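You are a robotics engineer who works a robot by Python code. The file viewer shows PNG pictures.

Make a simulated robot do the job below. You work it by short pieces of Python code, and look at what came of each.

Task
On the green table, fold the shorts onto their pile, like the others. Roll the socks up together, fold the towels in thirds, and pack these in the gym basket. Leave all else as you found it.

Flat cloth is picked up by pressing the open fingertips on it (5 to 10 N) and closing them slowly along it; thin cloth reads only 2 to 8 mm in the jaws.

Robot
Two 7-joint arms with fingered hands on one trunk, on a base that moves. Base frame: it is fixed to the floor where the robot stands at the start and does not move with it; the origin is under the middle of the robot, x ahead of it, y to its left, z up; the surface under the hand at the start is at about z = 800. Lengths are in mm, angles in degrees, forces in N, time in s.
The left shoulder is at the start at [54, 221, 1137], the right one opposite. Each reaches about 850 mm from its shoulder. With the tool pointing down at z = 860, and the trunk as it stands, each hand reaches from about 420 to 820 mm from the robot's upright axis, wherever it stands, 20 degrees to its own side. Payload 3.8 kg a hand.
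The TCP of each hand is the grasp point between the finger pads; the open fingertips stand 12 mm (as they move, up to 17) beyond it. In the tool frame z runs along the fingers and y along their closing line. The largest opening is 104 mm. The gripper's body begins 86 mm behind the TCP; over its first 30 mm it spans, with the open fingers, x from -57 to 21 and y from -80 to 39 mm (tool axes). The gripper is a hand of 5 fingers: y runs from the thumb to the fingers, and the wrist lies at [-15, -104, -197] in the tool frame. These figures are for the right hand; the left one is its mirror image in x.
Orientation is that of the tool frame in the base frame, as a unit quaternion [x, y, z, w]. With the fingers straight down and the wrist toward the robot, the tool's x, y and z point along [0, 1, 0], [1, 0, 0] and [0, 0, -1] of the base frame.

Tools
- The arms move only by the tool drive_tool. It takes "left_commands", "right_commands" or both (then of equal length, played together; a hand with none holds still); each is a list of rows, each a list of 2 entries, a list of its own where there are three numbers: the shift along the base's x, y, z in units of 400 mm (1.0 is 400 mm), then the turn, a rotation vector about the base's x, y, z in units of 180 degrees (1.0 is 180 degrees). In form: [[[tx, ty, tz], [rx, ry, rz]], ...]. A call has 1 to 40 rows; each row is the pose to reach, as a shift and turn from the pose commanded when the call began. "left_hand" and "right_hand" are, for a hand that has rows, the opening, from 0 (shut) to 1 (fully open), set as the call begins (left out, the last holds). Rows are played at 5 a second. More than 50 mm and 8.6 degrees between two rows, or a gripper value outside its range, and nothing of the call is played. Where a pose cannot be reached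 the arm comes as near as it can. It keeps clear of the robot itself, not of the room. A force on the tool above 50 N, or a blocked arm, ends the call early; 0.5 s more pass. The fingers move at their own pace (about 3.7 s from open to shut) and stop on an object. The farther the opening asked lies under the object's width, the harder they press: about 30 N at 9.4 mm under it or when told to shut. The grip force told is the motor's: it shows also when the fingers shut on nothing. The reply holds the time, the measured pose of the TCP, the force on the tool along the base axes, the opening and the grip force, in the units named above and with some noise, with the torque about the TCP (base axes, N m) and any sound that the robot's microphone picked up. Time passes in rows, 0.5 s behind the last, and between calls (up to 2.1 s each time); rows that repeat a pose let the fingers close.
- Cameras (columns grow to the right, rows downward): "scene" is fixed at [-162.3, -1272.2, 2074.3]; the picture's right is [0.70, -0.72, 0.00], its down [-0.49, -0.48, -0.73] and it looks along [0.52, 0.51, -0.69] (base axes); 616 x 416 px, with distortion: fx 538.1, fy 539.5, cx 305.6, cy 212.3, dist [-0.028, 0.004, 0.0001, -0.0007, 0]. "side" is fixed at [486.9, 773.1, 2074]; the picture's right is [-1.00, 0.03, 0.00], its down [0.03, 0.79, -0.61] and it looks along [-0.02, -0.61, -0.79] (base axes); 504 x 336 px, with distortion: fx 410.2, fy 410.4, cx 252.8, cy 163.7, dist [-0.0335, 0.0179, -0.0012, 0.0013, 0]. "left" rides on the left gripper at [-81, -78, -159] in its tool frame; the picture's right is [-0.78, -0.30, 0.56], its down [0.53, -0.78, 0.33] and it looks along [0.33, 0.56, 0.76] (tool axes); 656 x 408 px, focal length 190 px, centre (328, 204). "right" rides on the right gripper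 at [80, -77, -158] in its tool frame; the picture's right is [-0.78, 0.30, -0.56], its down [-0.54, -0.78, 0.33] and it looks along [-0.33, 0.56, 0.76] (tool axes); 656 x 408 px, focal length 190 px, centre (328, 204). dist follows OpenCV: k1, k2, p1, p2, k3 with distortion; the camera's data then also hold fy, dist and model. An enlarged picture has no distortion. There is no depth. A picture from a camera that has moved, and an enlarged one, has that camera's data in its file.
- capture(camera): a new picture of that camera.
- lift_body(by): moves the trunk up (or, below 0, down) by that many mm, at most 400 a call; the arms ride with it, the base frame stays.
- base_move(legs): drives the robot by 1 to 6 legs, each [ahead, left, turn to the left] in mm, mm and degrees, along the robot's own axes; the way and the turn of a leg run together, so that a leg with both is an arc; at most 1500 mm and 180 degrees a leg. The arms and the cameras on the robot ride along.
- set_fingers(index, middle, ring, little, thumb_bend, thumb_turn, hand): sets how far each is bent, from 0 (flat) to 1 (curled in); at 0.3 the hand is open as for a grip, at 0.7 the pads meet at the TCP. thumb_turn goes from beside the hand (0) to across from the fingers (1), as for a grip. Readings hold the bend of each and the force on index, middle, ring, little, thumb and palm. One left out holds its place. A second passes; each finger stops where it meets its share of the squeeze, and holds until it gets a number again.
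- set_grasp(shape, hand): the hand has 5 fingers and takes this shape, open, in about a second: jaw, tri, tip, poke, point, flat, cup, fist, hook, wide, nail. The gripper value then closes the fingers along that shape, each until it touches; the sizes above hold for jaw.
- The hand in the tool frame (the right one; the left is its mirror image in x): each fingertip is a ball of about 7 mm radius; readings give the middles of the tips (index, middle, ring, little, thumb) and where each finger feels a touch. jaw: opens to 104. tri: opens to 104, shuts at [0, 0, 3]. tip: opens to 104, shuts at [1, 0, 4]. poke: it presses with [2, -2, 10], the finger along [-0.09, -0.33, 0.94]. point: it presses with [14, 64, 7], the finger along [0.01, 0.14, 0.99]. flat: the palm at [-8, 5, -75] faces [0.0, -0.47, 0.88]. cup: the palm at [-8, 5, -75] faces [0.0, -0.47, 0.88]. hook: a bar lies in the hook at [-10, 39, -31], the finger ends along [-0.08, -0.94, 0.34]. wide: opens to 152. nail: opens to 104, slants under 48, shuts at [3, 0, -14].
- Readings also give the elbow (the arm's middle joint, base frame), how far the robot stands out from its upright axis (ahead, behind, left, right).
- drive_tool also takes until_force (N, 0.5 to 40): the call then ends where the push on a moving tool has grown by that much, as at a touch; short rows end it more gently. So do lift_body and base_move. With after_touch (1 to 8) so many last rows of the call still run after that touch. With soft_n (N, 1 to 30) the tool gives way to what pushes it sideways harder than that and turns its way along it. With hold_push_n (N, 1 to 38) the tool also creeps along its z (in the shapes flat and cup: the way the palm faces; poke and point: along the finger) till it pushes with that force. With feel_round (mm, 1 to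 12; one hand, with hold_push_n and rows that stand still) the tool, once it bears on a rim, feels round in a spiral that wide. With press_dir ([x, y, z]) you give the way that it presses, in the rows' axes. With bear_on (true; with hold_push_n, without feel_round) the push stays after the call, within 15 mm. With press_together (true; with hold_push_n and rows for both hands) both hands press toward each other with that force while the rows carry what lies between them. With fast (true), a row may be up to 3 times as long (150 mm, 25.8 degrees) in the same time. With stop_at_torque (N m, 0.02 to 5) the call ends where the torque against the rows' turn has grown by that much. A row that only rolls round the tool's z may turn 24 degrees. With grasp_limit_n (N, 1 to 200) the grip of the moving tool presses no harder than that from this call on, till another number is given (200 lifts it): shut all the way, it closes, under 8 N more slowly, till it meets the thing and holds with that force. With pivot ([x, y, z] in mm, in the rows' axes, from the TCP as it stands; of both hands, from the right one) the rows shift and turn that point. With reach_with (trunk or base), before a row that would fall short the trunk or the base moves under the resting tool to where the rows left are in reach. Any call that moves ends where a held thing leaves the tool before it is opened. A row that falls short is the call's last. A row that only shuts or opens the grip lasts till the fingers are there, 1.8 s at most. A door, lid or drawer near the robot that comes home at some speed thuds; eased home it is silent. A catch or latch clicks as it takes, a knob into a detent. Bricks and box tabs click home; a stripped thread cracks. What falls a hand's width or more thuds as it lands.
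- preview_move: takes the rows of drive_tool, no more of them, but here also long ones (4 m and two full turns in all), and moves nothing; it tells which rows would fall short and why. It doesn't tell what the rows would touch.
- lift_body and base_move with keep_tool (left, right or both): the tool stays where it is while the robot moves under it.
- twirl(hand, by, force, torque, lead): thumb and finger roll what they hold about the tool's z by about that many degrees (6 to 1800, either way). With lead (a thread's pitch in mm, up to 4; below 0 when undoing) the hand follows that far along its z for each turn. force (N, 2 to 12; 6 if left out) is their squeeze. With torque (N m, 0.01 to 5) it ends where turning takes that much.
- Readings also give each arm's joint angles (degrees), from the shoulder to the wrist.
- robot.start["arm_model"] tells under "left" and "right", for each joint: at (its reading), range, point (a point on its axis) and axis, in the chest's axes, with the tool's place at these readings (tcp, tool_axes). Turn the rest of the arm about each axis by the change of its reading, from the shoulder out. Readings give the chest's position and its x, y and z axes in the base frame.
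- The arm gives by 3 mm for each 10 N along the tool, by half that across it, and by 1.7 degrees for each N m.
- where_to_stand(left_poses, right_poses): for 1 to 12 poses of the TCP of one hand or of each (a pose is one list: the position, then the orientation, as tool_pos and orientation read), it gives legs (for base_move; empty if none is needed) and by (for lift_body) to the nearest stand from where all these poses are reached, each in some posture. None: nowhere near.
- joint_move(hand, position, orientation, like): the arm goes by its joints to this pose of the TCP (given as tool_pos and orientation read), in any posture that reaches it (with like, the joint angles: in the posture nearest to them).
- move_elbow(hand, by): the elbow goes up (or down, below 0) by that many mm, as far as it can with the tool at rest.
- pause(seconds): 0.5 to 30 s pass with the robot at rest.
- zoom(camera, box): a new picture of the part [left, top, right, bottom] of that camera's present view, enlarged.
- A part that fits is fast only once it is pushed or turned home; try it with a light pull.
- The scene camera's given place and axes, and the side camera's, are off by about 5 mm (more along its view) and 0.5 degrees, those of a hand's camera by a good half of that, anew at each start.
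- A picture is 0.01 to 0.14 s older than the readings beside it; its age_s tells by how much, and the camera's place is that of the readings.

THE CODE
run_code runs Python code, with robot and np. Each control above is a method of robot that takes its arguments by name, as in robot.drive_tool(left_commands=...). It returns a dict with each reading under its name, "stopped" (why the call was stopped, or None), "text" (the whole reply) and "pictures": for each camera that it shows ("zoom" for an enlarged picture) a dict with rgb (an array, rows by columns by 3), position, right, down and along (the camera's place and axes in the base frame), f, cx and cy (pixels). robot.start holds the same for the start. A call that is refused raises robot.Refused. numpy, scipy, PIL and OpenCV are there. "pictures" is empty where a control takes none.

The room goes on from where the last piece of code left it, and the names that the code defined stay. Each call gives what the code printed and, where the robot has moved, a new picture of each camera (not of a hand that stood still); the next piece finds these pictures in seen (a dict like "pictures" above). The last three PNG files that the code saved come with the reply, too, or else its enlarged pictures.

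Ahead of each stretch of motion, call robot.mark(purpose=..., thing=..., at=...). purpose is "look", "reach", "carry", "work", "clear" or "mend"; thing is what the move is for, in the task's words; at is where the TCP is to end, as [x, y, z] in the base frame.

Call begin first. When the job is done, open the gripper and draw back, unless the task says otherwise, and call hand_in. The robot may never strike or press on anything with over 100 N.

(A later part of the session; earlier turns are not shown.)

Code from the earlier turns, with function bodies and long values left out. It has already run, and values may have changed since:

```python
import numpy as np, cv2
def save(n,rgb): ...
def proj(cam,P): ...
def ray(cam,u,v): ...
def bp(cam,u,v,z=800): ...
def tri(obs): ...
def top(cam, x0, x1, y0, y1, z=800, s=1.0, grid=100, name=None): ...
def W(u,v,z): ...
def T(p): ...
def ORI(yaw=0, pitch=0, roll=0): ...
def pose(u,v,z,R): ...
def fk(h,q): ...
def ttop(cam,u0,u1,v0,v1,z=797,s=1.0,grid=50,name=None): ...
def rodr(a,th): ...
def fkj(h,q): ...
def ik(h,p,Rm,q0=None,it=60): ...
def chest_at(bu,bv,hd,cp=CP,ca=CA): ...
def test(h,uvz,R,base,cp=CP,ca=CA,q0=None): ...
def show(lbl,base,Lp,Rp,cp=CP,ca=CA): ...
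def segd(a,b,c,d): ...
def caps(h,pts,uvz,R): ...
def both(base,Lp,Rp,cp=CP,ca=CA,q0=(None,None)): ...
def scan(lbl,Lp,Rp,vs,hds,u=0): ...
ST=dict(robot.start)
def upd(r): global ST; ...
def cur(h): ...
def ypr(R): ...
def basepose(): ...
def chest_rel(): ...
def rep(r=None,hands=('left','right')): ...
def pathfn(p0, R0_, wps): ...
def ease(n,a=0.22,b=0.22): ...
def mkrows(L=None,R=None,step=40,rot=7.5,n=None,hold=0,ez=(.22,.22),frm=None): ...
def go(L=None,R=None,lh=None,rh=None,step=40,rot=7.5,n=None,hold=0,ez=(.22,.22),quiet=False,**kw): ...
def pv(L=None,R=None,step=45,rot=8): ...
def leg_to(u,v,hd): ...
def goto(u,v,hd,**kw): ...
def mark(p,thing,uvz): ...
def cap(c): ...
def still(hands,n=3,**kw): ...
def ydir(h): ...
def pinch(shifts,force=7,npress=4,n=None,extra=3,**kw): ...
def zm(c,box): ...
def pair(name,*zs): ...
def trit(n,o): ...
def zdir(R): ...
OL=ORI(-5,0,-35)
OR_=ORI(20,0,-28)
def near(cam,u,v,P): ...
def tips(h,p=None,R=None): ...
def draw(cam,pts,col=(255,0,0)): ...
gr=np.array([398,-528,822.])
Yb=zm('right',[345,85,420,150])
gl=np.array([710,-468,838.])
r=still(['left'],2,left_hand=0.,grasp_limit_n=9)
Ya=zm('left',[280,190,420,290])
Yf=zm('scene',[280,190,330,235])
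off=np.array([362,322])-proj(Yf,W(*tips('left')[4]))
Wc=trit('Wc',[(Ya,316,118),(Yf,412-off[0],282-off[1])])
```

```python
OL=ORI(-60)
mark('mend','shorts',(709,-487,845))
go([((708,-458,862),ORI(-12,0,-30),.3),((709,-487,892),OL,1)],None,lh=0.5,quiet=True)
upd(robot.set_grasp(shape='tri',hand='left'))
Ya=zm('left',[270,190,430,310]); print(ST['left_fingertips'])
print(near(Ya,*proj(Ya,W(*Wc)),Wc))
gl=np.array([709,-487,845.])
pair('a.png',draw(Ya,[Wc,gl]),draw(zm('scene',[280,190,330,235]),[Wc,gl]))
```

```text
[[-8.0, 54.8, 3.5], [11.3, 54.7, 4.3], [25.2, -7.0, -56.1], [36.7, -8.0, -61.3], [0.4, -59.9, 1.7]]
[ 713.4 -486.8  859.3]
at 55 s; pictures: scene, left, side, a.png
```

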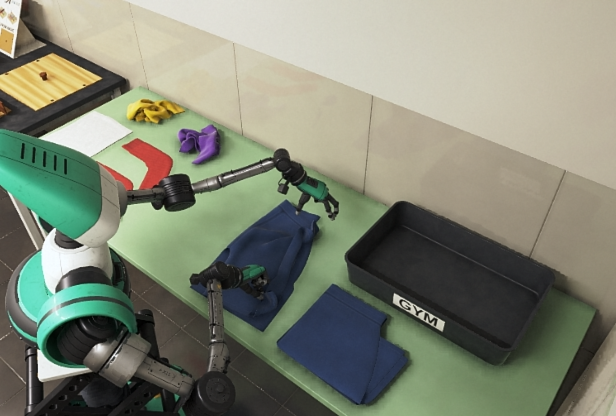

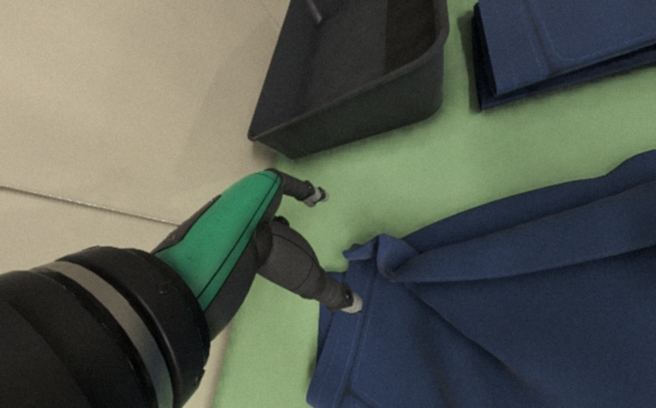

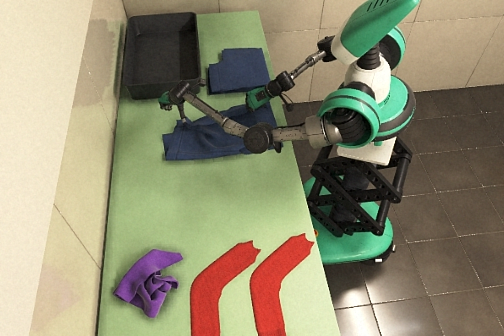

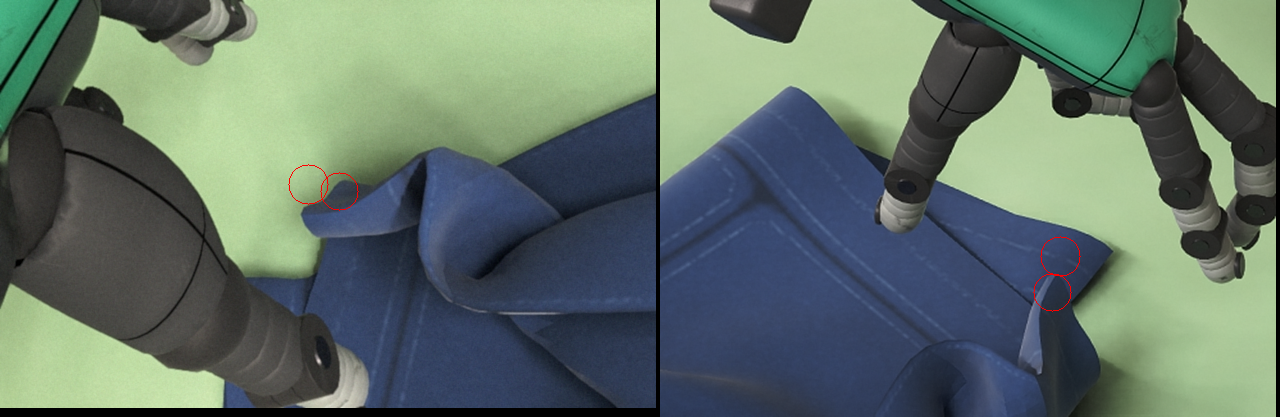

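```python
print(near(Ya,303,215,Wc))
gl=np.array([710,-478,841.])
go([(gl,OL)],None,lh=0.42,n=10,quiet=True)
r=still(['left'],2,left_hand=0.,grasp_limit_n=18); rep(r,['left'])
print(ST['left_fingertips'])
Ya=zm('left',[280,190,420,290]); Yf=zm('scene',[280,190,330,235])
pair('a.png',Ya,Yf)
```

```text
[ 714.4 -476.8  859.1]
left [ 710.3 -477.9  840.9] ypr [-59.9   0.3   0. ] F [ 0.3  0.1 -0.1] gap 0.0 gf 18.3 ff [0.0, 0.0, 0.0, 0.0, 0.0, 0.0] q [ 67  17 -28  48  46 -65 -23] elb [ 406. -185. 1009.]
t 62.4 base [  -6.6 -279.   -30.6] chest [  12.9   -0.9 1143.4] snd []
[[-7.5, 0.0, 3.0], [9.8, 2.1, 4.4], [25.7, -7.9, -61.9], [35.6, -6.9, -67.8], [3.2, -8.2, 2.4]]
at 62 s; pictures: scene, left, side, a.png
```

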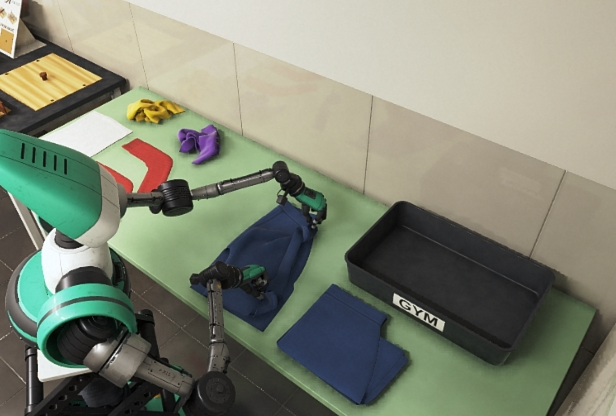

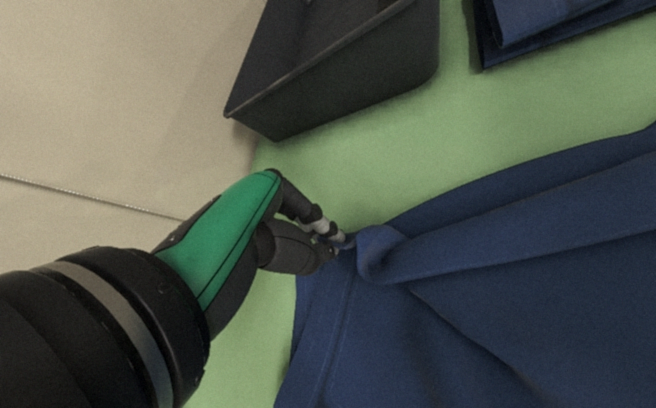

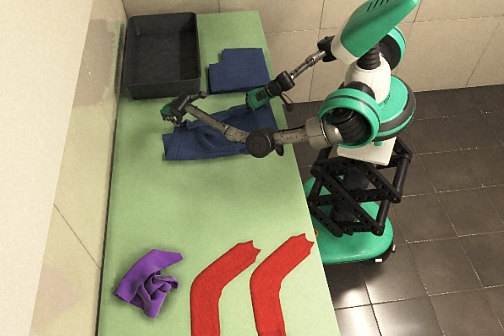

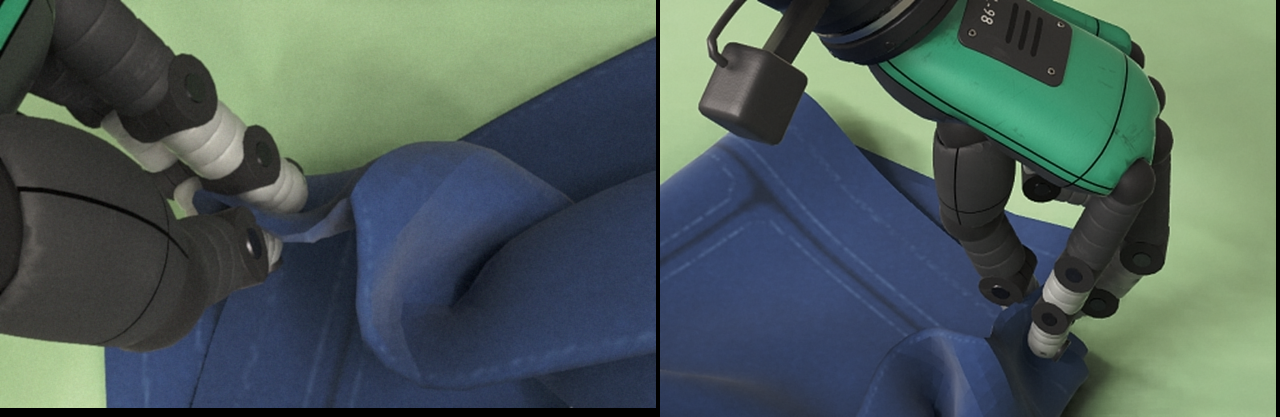

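```python
b=basepose()
for Lp,Rp in ((((748,-215,965),ORI(-55)),((305,-310,1065),ORI(20,0,0))),
              (((748,-215,965),ORI(-55)),((305,-310,1065),ORI(40,0,0))),
              (((748,-215,965),ORI(-55)),((305,-310,1065),ORI(20,0,25))),
              (((748,-215,965),ORI(-55)),((305,-310,1065),ORI(30,30,20))),
              (((765,-440,830),ORI(-50)),((326,-596,830),ORI(10,0,50))),
              (((765,-440,830),ORI(-40,0,10)),((326,-596,830),ORI(0,0,55))),
              ):
    print(both(b,Lp,Rp)); r=pv([Lp],[Rp])
```

```text
(39, 19, 100)
preview 10 rows: every row is in reach
left fingertips at the last pose, as now bent (base frame): [[759.0, -149.0, 962.0], [774.0, -139.0, 961.0], [779.0, -122.0, 1028.0], [788.0, -115.0, 1033.0], [762.0, -136.0, 962.0]]
right fingertips at the last pose, as now bent (base frame): [[335.0, -276.0, 1062.0], [335.0, -289.0, 1125.0], [340.0, -304.0, 1131.0], [344.0, -315.0, 1137.0], [327.0, -284.0, 1062.0]]
(39, 21, 129)
preview 10 rows: every row is in reach
left fingertips at the last pose, as now bent (base frame): [[759.0, -149.0, 962.0], [774.0, -139.0, 961.0], [779.0, -122.0, 1028.0], [788.0, -115.0, 1033.0], [762.0, -136.0, 962.0]]
right fingertips at the last pose, as now bent (base frame): [[334.0, -276.0, 1062.0], [338.0, -288.0, 1125.0], [348.0, -300.0, 1131.0], [356.0, -309.0, 1137.0], [328.0, -286.0, 1062.0]]
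(39, 18, 174)
preview 10 rows: every row is in reach
left fingertips at the last pose, as now bent (base frame): [[759.0, -149.0, 962.0], [774.0, -139.0, 961.0], [779.0, -122.0, 1028.0], [788.0, -115.0, 1033.0], [762.0, -136.0, 962.0]]
right fingertips at the last pose, as now bent (base frame): [[335.0, -275.0, 1063.0], [345.0, -311.0, 1115.0], [351.0, -327.0, 1114.0], [356.0, -339.0, 1114.0], [326.0, -282.0, 1062.0]]
None
preview 10 rows: every row is in reach
left fingertips at the last pose, as now bent (base frame): [[759.0, -149.0, 962.0], [774.0, -139.0, 961.0], [779.0, -122.0, 1028.0], [788.0, -115.0, 1033.0], [762.0, -136.0, 962.0]]
right fingertips at the last pose, as now bent (base frame): [[336.0, -275.0, 1065.0], [322.0, -319.0, 1110.0], [328.0, -335.0, 1108.0], [332.0, -348.0, 1109.0], [329.0, -281.0, 1059.0]]
(28, 46, 338)
preview 12 rows: every row is in reach
left fingertips at the last pose, as now bent (base frame): [[797.0, -372.0, 827.0], [811.0, -361.0, 826.0], [815.0, -343.0, 893.0], [824.0, -336.0, 898.0], [799.0, -359.0, 827.0]]
right fingertips at the last pose, as now bent (base frame): [[383.0, -557.0, 830.0], [392.0, -612.0, 862.0], [394.0, -627.0, 853.0], [397.0, -639.0, 848.0], [373.0, -562.0, 827.0]]
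(42, 45, 309)
preview 13 rows: every row is in reach
left fingertips at the last pose, as now bent (base frame): [[799.0, -372.0, 826.0], [811.0, -359.0, 828.0], [805.0, -351.0, 896.0], [811.0, -343.0, 903.0], [798.0, -359.0, 827.0]]
right fingertips at the last pose, as now bent (base frame): [[384.0, -558.0, 830.0], [384.0, -616.0, 857.0], [383.0, -630.0, 847.0], [383.0, -642.0, 841.0], [373.0, -561.0, 828.0]]
at 62 s; pictures: scene, side
```

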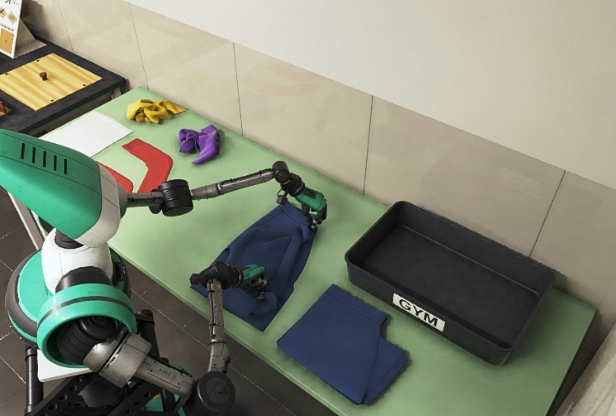

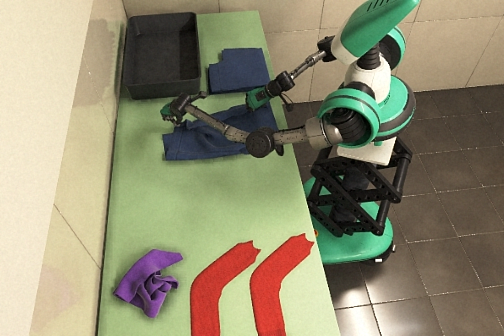

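```python
mark('mend','shorts',(757,-390,925))
go([((735,-455,880),ORI(-58),.45),((757,-390,925),ORI(-56),1)],[((360,-535,880),ORI(20,0,-10),.45),((318,-480,975),ORI(22,0,15),1)],step=18)
z1=zm('scene',[170,150,360,345]); z2=zm('side',[150,70,310,180])
pair('a.png',z1,z2)
```

```text
left [ 756.8 -390.   925. ] ypr [-56.5  -0.3  -0.2] F [-0.  -0.1 -0.7] gap 0.0 gf 18.1 ff [0.1, 0.0, 0.1, 0.0, 0.1, 0.0] q [ 73  25 -23  49  50 -75 -26] elb [ 428. -149. 1044.]
right [ 318.6 -480.5  975.6] ypr [22.  -0.2 14.9] F [ 0.2 -0.2 -0.5] gap 0.0 gf 30.3 ff [0.0, 0.0, 0.1, 0.0, 0.0, 0.0] q [ 62  41 -47 126  76 -79  24] elb [   8. -749. 1012.]
t 66.1 base [  -6.6 -279.   -30.6] chest [  13.3   -0.7 1142.7] snd []
at 66 s; pictures: scene, right, left, side, a.png
```

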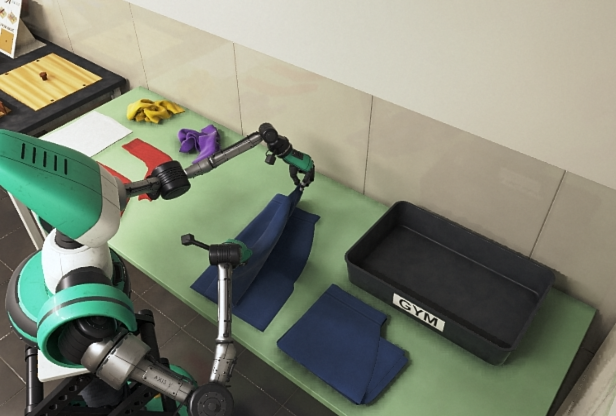

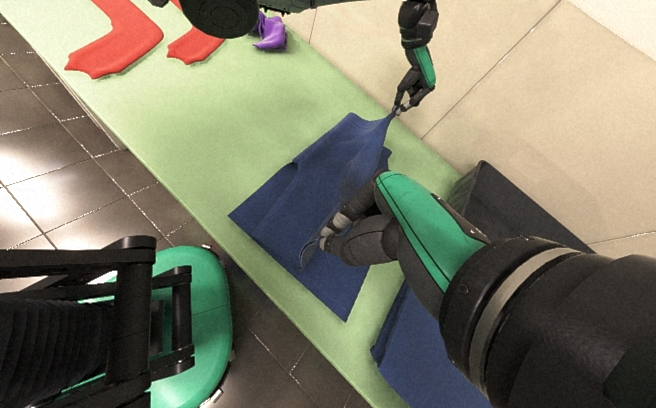

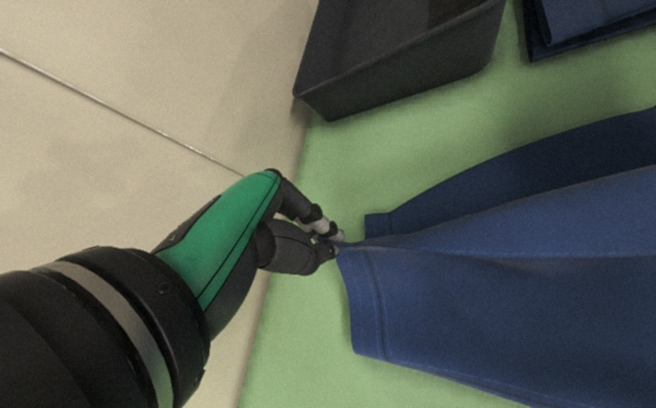

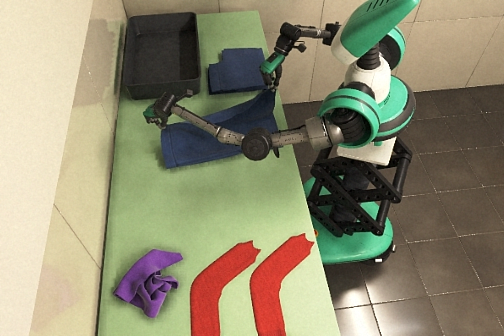

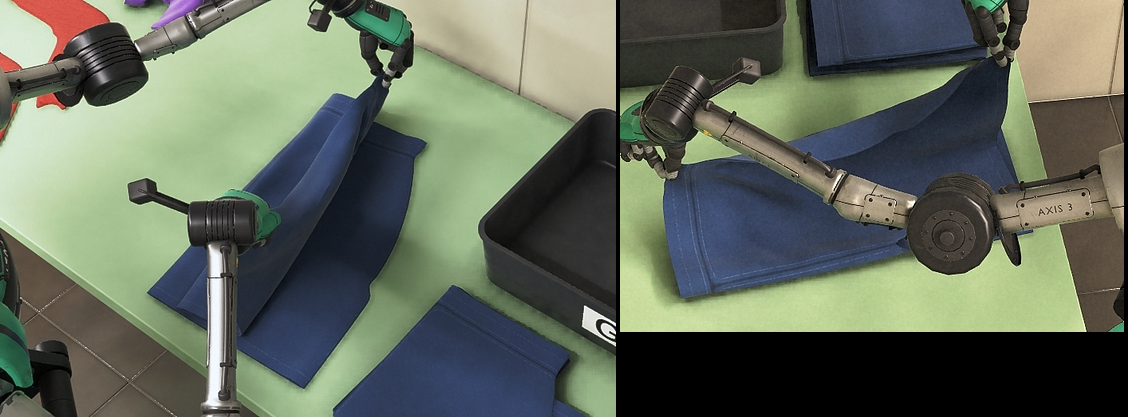

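```python
pair('b.png',ttop(z1,250,850,-650,-200,z=804,s=1.2),ttop(z2,250,850,-650,-200,z=804,s=1.2),ttop(cap('right'),250,850,-650,-200,z=804,s=1.2))
```

```text
at 67 s; pictures: b.png
```

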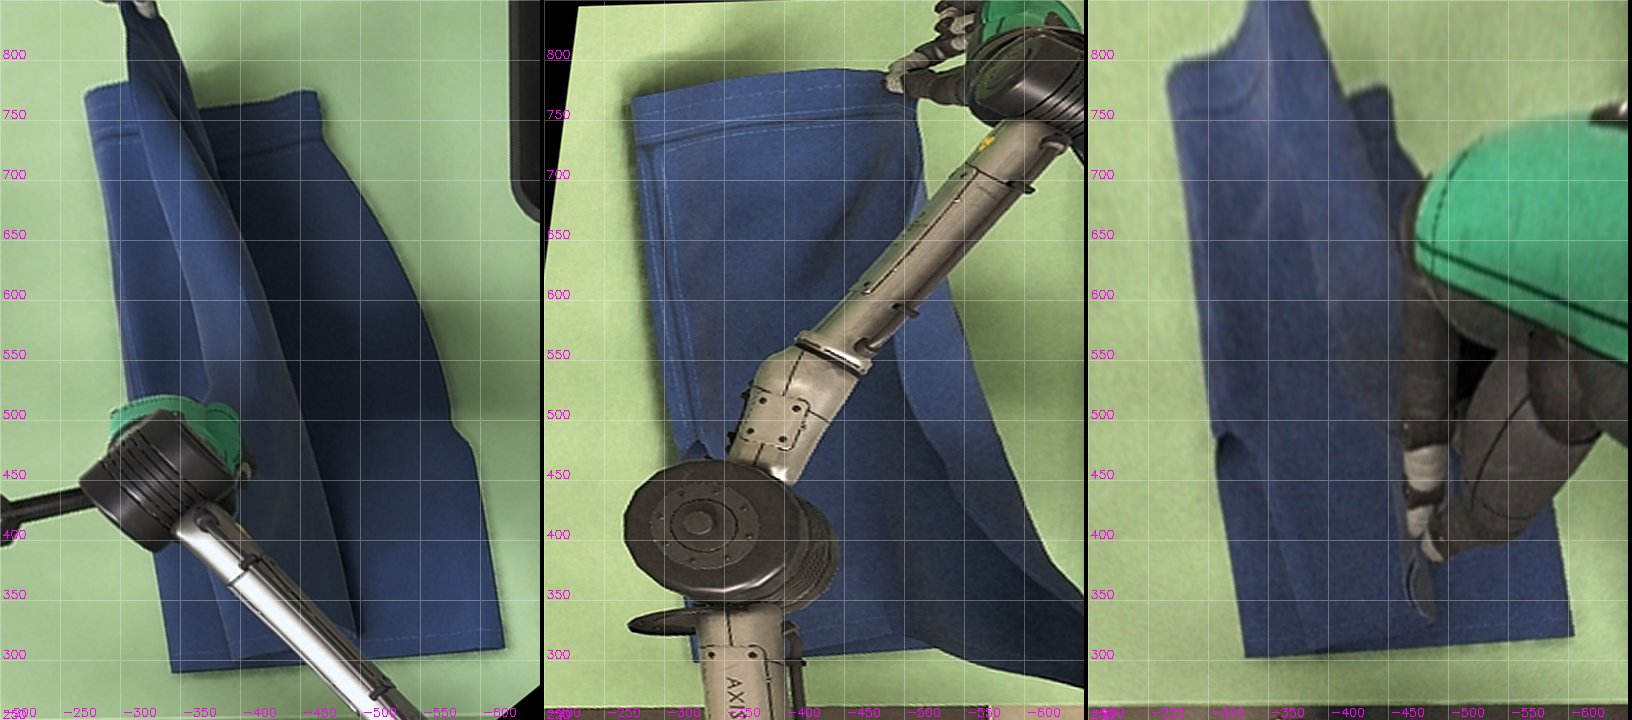

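```python
mark('mend','shorts',(752,-275,972))
go([((755,-335,958),ORI(-56),.5),((752,-275,972),ORI(-55),1)],[((306,-410,1040),ORI(25,0,15),.5),((300,-305,1072),ORI(28,0,12),1)],step=20)
z1=zm('scene',[150,140,360,345]); z2=zm('side',[150,70,310,190])
pair('a.png',z1,z2)
pair('b.png',ttop(z1,250,850,-650,-200,z=804,s=1.2),ttop(z2,250,850,-650,-200,z=804,s=1.2),ttop(cap('right'),250,850,-650,-200,z=804,s=1.2))
```

```text
left [ 752.3 -275.2  971.9] ypr [-55.1   0.2  -0.1] F [-0.4  0.2 -0.5] gap 0.0 gf 18.1 ff [0.1, 0.0, 0.0, 0.0, 0.0, 0.1] q [ 67  40 -17  64  58 -84 -26] elb [ 423.  -68. 1038.]
right [ 299.3 -304.2 1072. ] ypr [28.1 -0.1 12.2] F [ 0.7  0.1 -0.6] gap 0.0 gf 29.9 ff [0.1, 0.1, 0.0, 0.0, 0.1, 0.0] q [ 88  12 -59 124  75 -87  50] elb [ 154. -675. 1094.]
t 70.4 base [  -6.6 -279.   -30.6] chest [  13.5   -0.6 1141.8] snd []
at 71 s; pictures: scene, right, left, side, a.png, b.png
```

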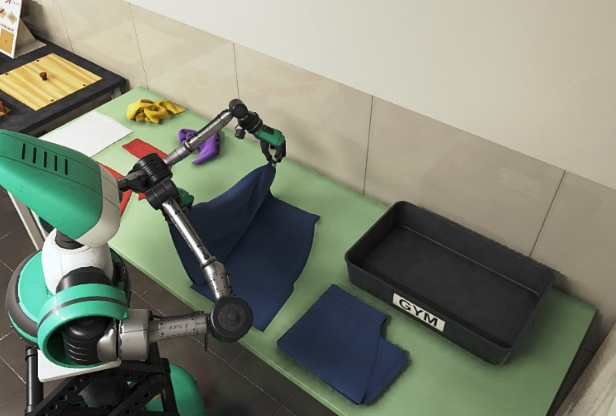

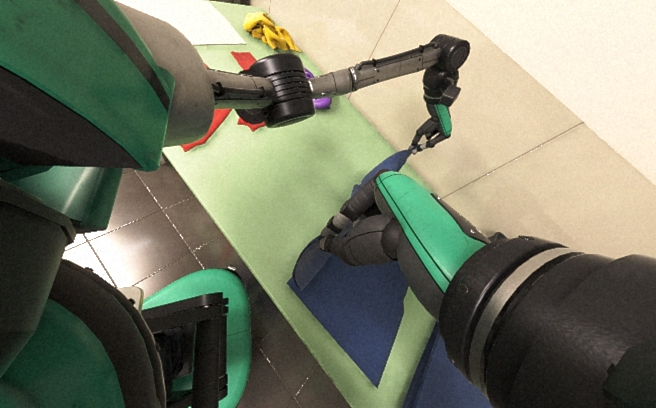

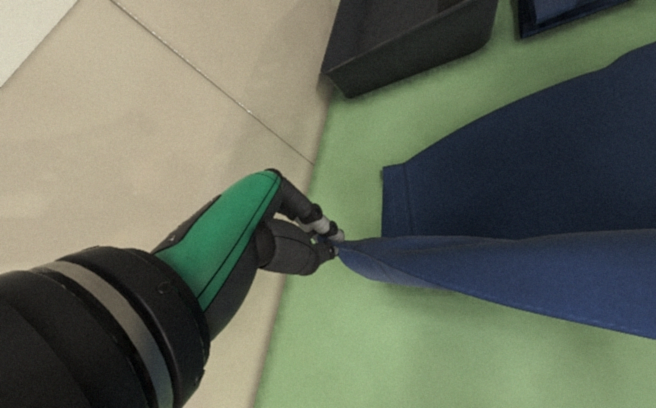

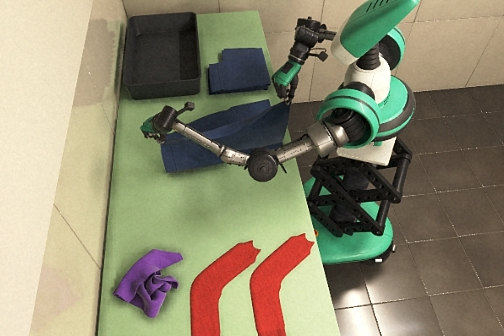

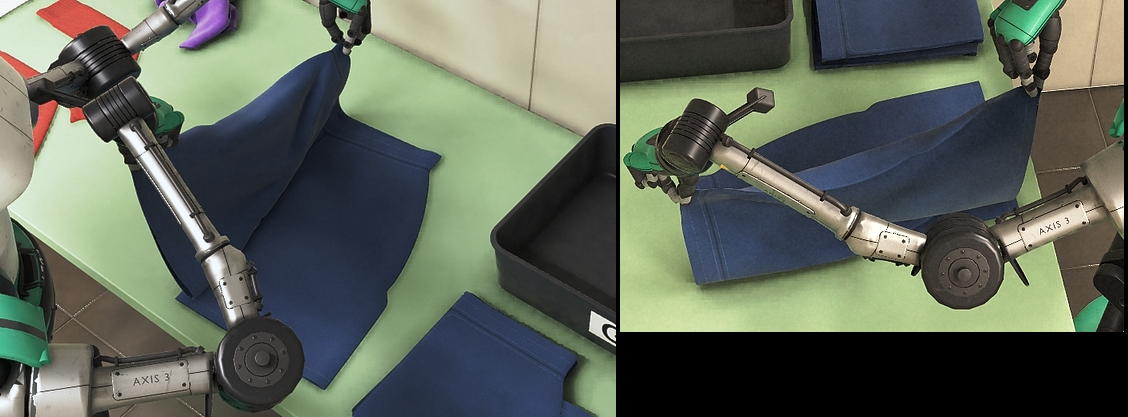

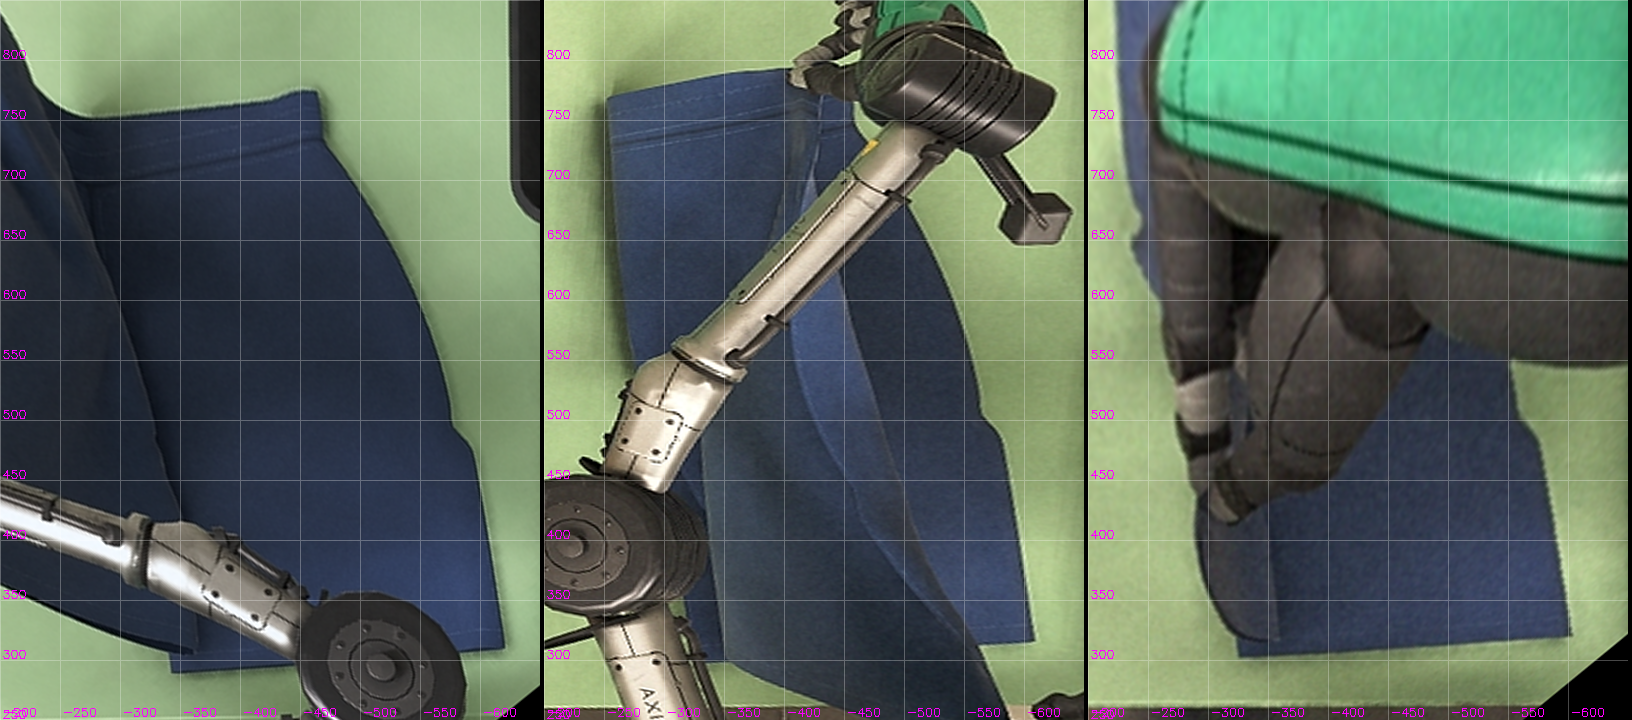

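```python
mark('work','shorts',(767,-436,824))
def arcpt(A,r,phi):
    n=np.array([-0.078,0.997,0]); return np.array(A)+r*(np.cos(np.radians(phi))*n+np.sin(np.radians(phi))*np.array([0,0,1]))
L1=[((753,-283,976),ORI(-55),.1),(arcpt((753,-266,805),172,118),ORI(-52,0,3),.4),(arcpt((753,-266,805),172,148),ORI(-48,0,7),.7),((767,-436,824),ORI(-45,0,10),1)]
R1=[((298,-328,1085),ORI(26,0,15),.1),(arcpt((303,-334,810),272,118),ORI(18,0,28),.4),(arcpt((303,-334,810),270,148),ORI(10,0,38),.7),((325,-597,826),ORI(5,0,45),1)]
for a,b in zip(L1,R1): print(np.array(a[0]),np.array(b[0]),np.linalg.norm(np.array(a[0])-b[0]))
r=pv(L1,R1)
if 'every row' in r['text']:
    go(L1,R1,step=26)
    z1=zm('scene',[170,170,350,345]); z2=zm('side',[150,70,310,190])
    pair('a.png',z1,z2)
    pair('b.png',ttop(z1,250,850,-650,-200,z=806,s=1.2),ttop(z2,250,850,-650,-200,z=806,s=1.2),ttop(cap('right'),250,850,-650,-200,z=806,s=1.2))
```

```text
[ 753 -283  976] [ 298 -328 1085] 470.0329775664682
[ 759.3 -346.5  956.9] [ 313.  -461.3 1050.2] 470.21497318942147
[ 764.4 -411.4  896.1] [ 320.9 -562.3  953.1] 471.91906956971326
[ 767 -436  824] [ 325 -597  826] 470.41364776120173
preview 14 rows: every row is in reach
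left fingertips at the last pose, as now bent (base frame): [[800.0, -368.0, 820.0], [813.0, -355.0, 822.0], [810.0, -349.0, 892.0], [815.0, -339.0, 899.0], [800.0, -354.0, 822.0]]
right fingertips at the last pose, as now bent (base frame): [[383.0, -559.0, 825.0], [386.0, -612.0, 862.0], [387.0, -627.0, 855.0], [389.0, -640.0, 850.0], [374.0, -564.0, 823.0]]
left [ 766.7 -436.4  824.9] ypr [-45.   -0.1  10.1] F [0.  0.  1.8] gap 0.0 gf 18.1 ff [0.0, 0.0, 0.1, 0.1, 0.1, 0.1] q [ 69  17 -33  42  32 -57  -9] elb [ 410. -187. 1017.]
right [ 325.3 -597.3  825.7] ypr [ 5.  -0.1 44.7] F [0.3 0.2 0.2] gap 0.0 gf 18.9 ff [0.1, 0.0, 0.0, 0.2, 0.1, 0.0] q [ 32  49 -34 101  99 -59  -2] elb [ -94. -728.  959.]
t 76.5 base [  -6.6 -279.   -30.6] chest [  12.9   -0.9 1142.7] snd []
at 77 s; pictures: scene, right, left, side, a.png, b.png
```

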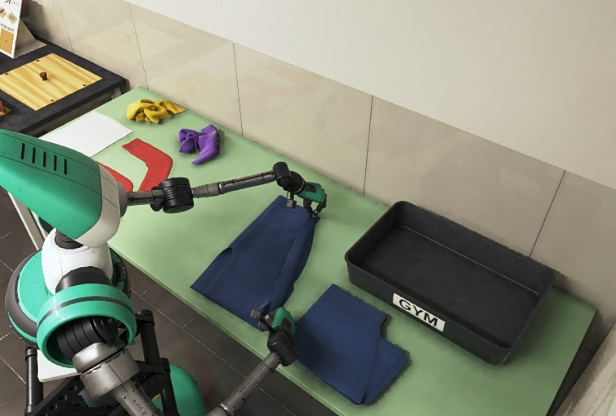

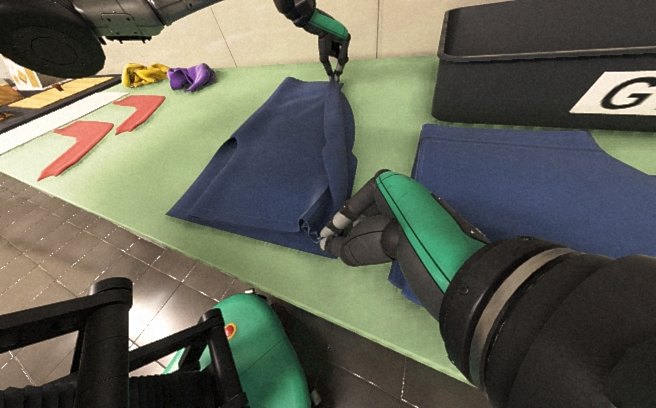

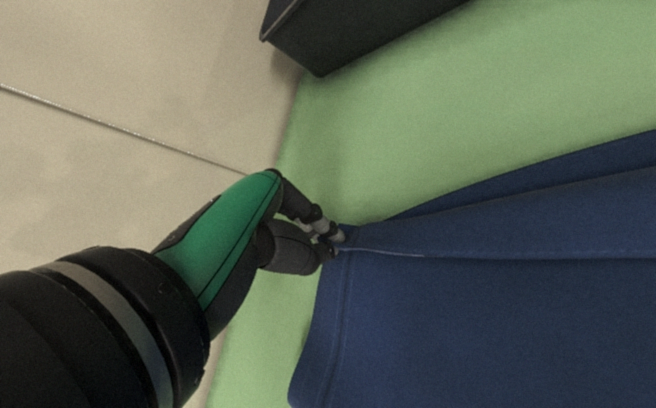

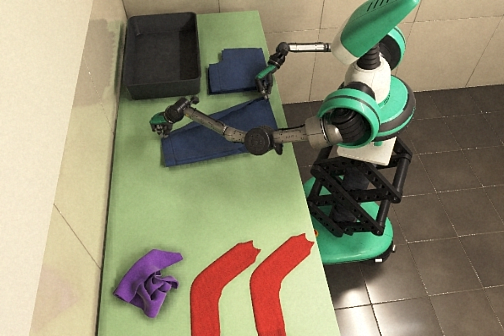

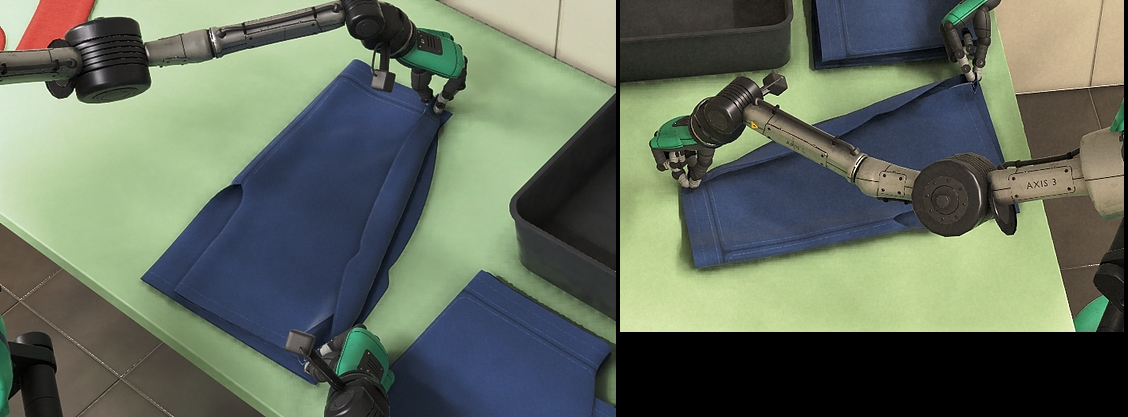

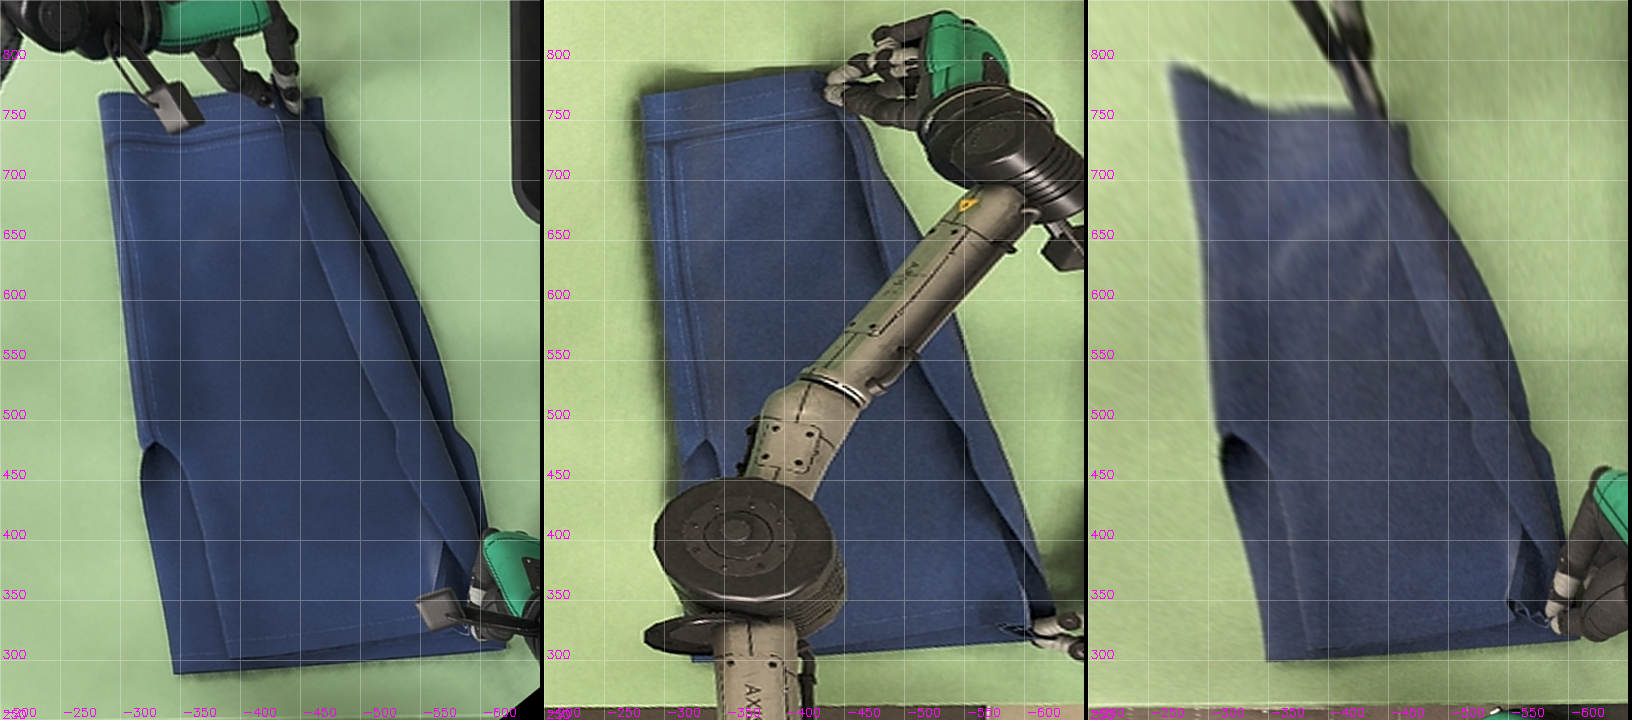

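```python
Yc=zm('right',[270,180,380,275]); Yb=zm('right',[280,60,400,200]); Yd=zm('side',[235,85,290,128])
pair('a.png',Yc,Yb); pair('b.png',Yd,zm('scene',[235,275,300,335]))
```

```text
at 77 s; pictures: a.png, b.png
```

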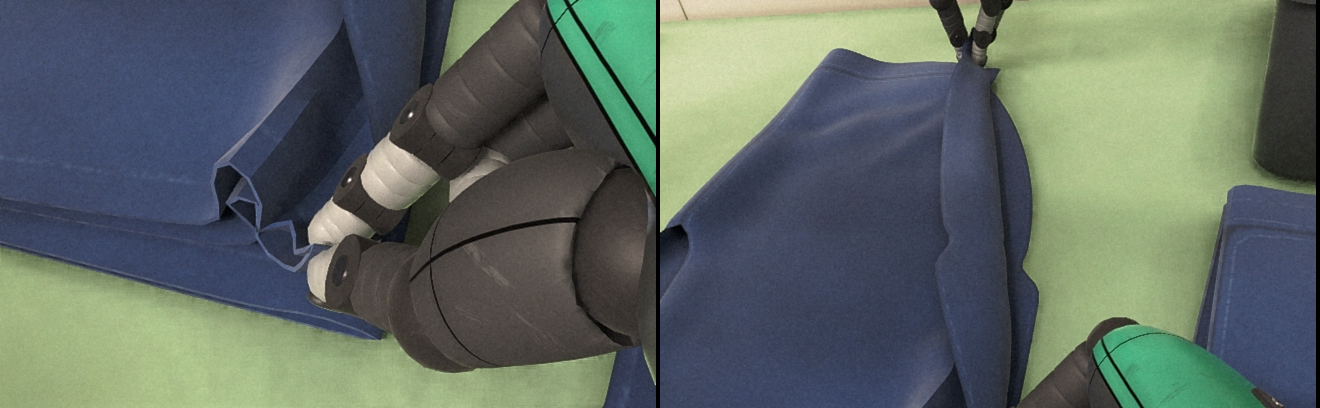

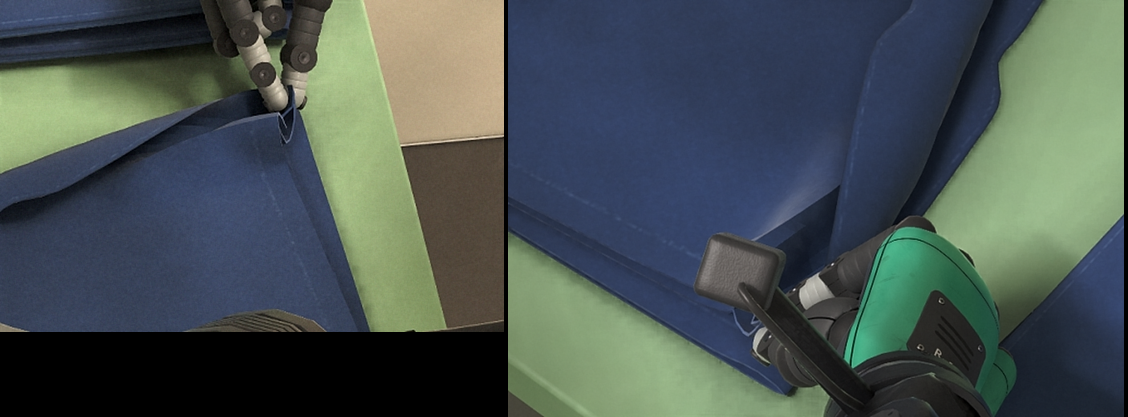

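```python
mark('work','shorts',(325,-600,812))
go(None,[((325,-600,816),ORI(5,0,38))],n=3,quiet=True)
r=still(['right'],5,hold_push_n=7,press_dir=[0,0,-1],bear_on=True); rep(r,['right'])
mark('reach','shorts',(560,-470,826))
L1=[((767,-437,829),ORI(-45,0,10),.3),((740,-435,865),ORI(-35,0,5),.5),((560,-462,840),ORI(5,0,0),1)]
pv(L1+[((560,-462,822),ORI(5),1.1),((535,-590,822),ORI(0),1.5)] if False else [w[:2] for w in L1]+[((560,-462,822),ORI(5)),((535,-590,822),ORI(0))])
print(both(basepose(),((535,-590,822),ORI(0)),cur('right')),both(basepose(),((340,-420,822),ORI(-30)),cur('right')))
```

```text
right [ 325.2 -600.2  814.6] ypr [ 5.   0.4 37.4] F [-0.3  1.3  5.4] gap 0.0 gf 30.5 ff [0.1, 0.0, 0.0, 4.3, 0.0, 0.0] q [ 32  50 -36 104  92 -56   0] elb [ -98. -732.  963.]
t 78.9 base [  -6.6 -279.   -30.6] chest [  12.3   -0.6 1142.7] snd []
preview 14 rows: every row is in reach
left fingertips at the last pose, as now bent (base frame): [[589.0, -545.0, 818.0], [589.0, -527.0, 817.0], [582.0, -513.0, 886.0], [579.0, -501.0, 891.0], [580.0, -535.0, 818.0]]
(24, 39, 103) (7, 39, 139)
at 79 s; pictures: scene, right, side
```

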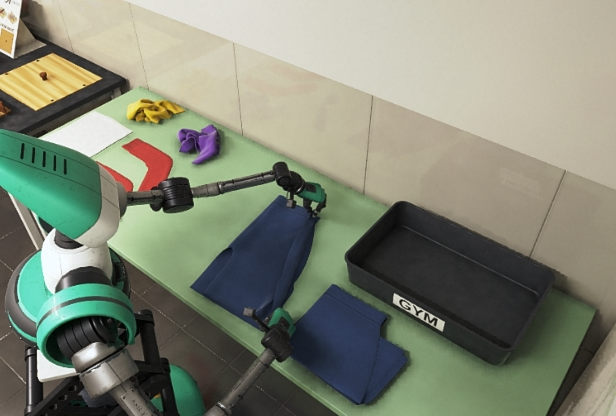

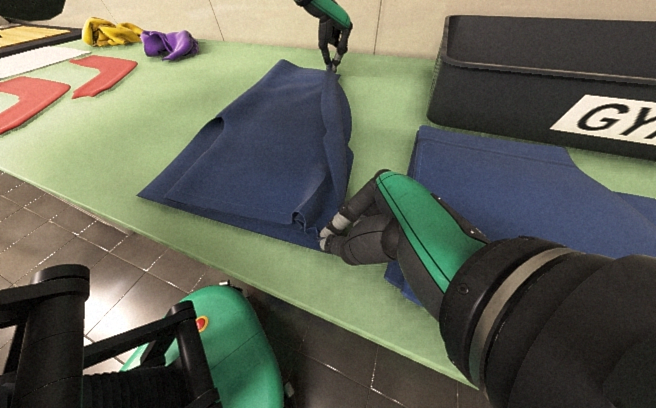

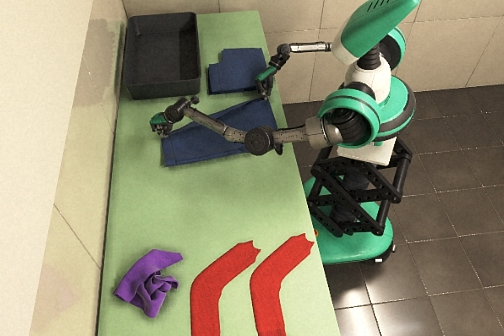

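```python
p,_=cur('right')
L1=[((767,-437,829),ORI(-45,0,10),.25),((738,-435,865),ORI(-35,0,5),.45),((590,-455,845),ORI(5,0,0),.85),((570,-462,820),ORI(8),1)]
R1=[((325,-600,818),ORI(5,0,28),.4),((325,-600,817),ORI(5,0,18),1)]
go(L1,R1,lh=0.75,n=14)
mark('work','shorts',(540,-600,818))
go([((555,-530,819),ORI(8),.5),((538,-598,817),ORI(5,0,5),1)],None,step=14)
z1=zm('scene',[170,170,350,345]); z2=zm('side',[150,70,310,190])
pair('b.png',ttop(z1,250,850,-650,-200,z=806,s=1.2),ttop(z2,250,850,-650,-200,z=806,s=1.2),ttop(cap('right'),250,850,-650,-200,z=806,s=1.2))
```

```text
left [ 570.3 -462.   819.4] ypr [8.2 0.1 0.1] F [-0.  -0.2  1.1] gap 78.0 gf 0.0 ff [0.0, 0.0, 0.0, 0.1, 0.0, 0.0] q [  46   14  -38   90   -3 -100   68] elb [ 343. -172.  922.]
right [ 324.6 -600.9  814.9] ypr [ 5.  -0.2 18.9] F [ 0.6 -0.1  0.3] gap 0.0 gf 13.4 ff [0.0, 0.0, 0.0, 0.0, 0.0, 0.1] q [ 36  53 -41 115  68 -57  12] elb [ -96. -741.  977.]
t 82.8 base [  -6.6 -279.   -30.6] chest [  13.1   -0.8 1142.8] snd []
left [ 537.6 -597.9  816.3] ypr [ 5.2 -0.4  4.9] F [0.1 0.2 0.8] gap 78.4 gf 0.1 ff [0.0, 0.1, 0.0, 0.1, 0.0, 0.0] q [ 67  -6 -55  53   5 -94  77] elb [ 341. -293. 1000.]
t 85.7 base [  -6.6 -279.   -30.6] chest [  13.1   -0.9 1142.8] snd []
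at 86 s; pictures: scene, right, left, side, b.png
```

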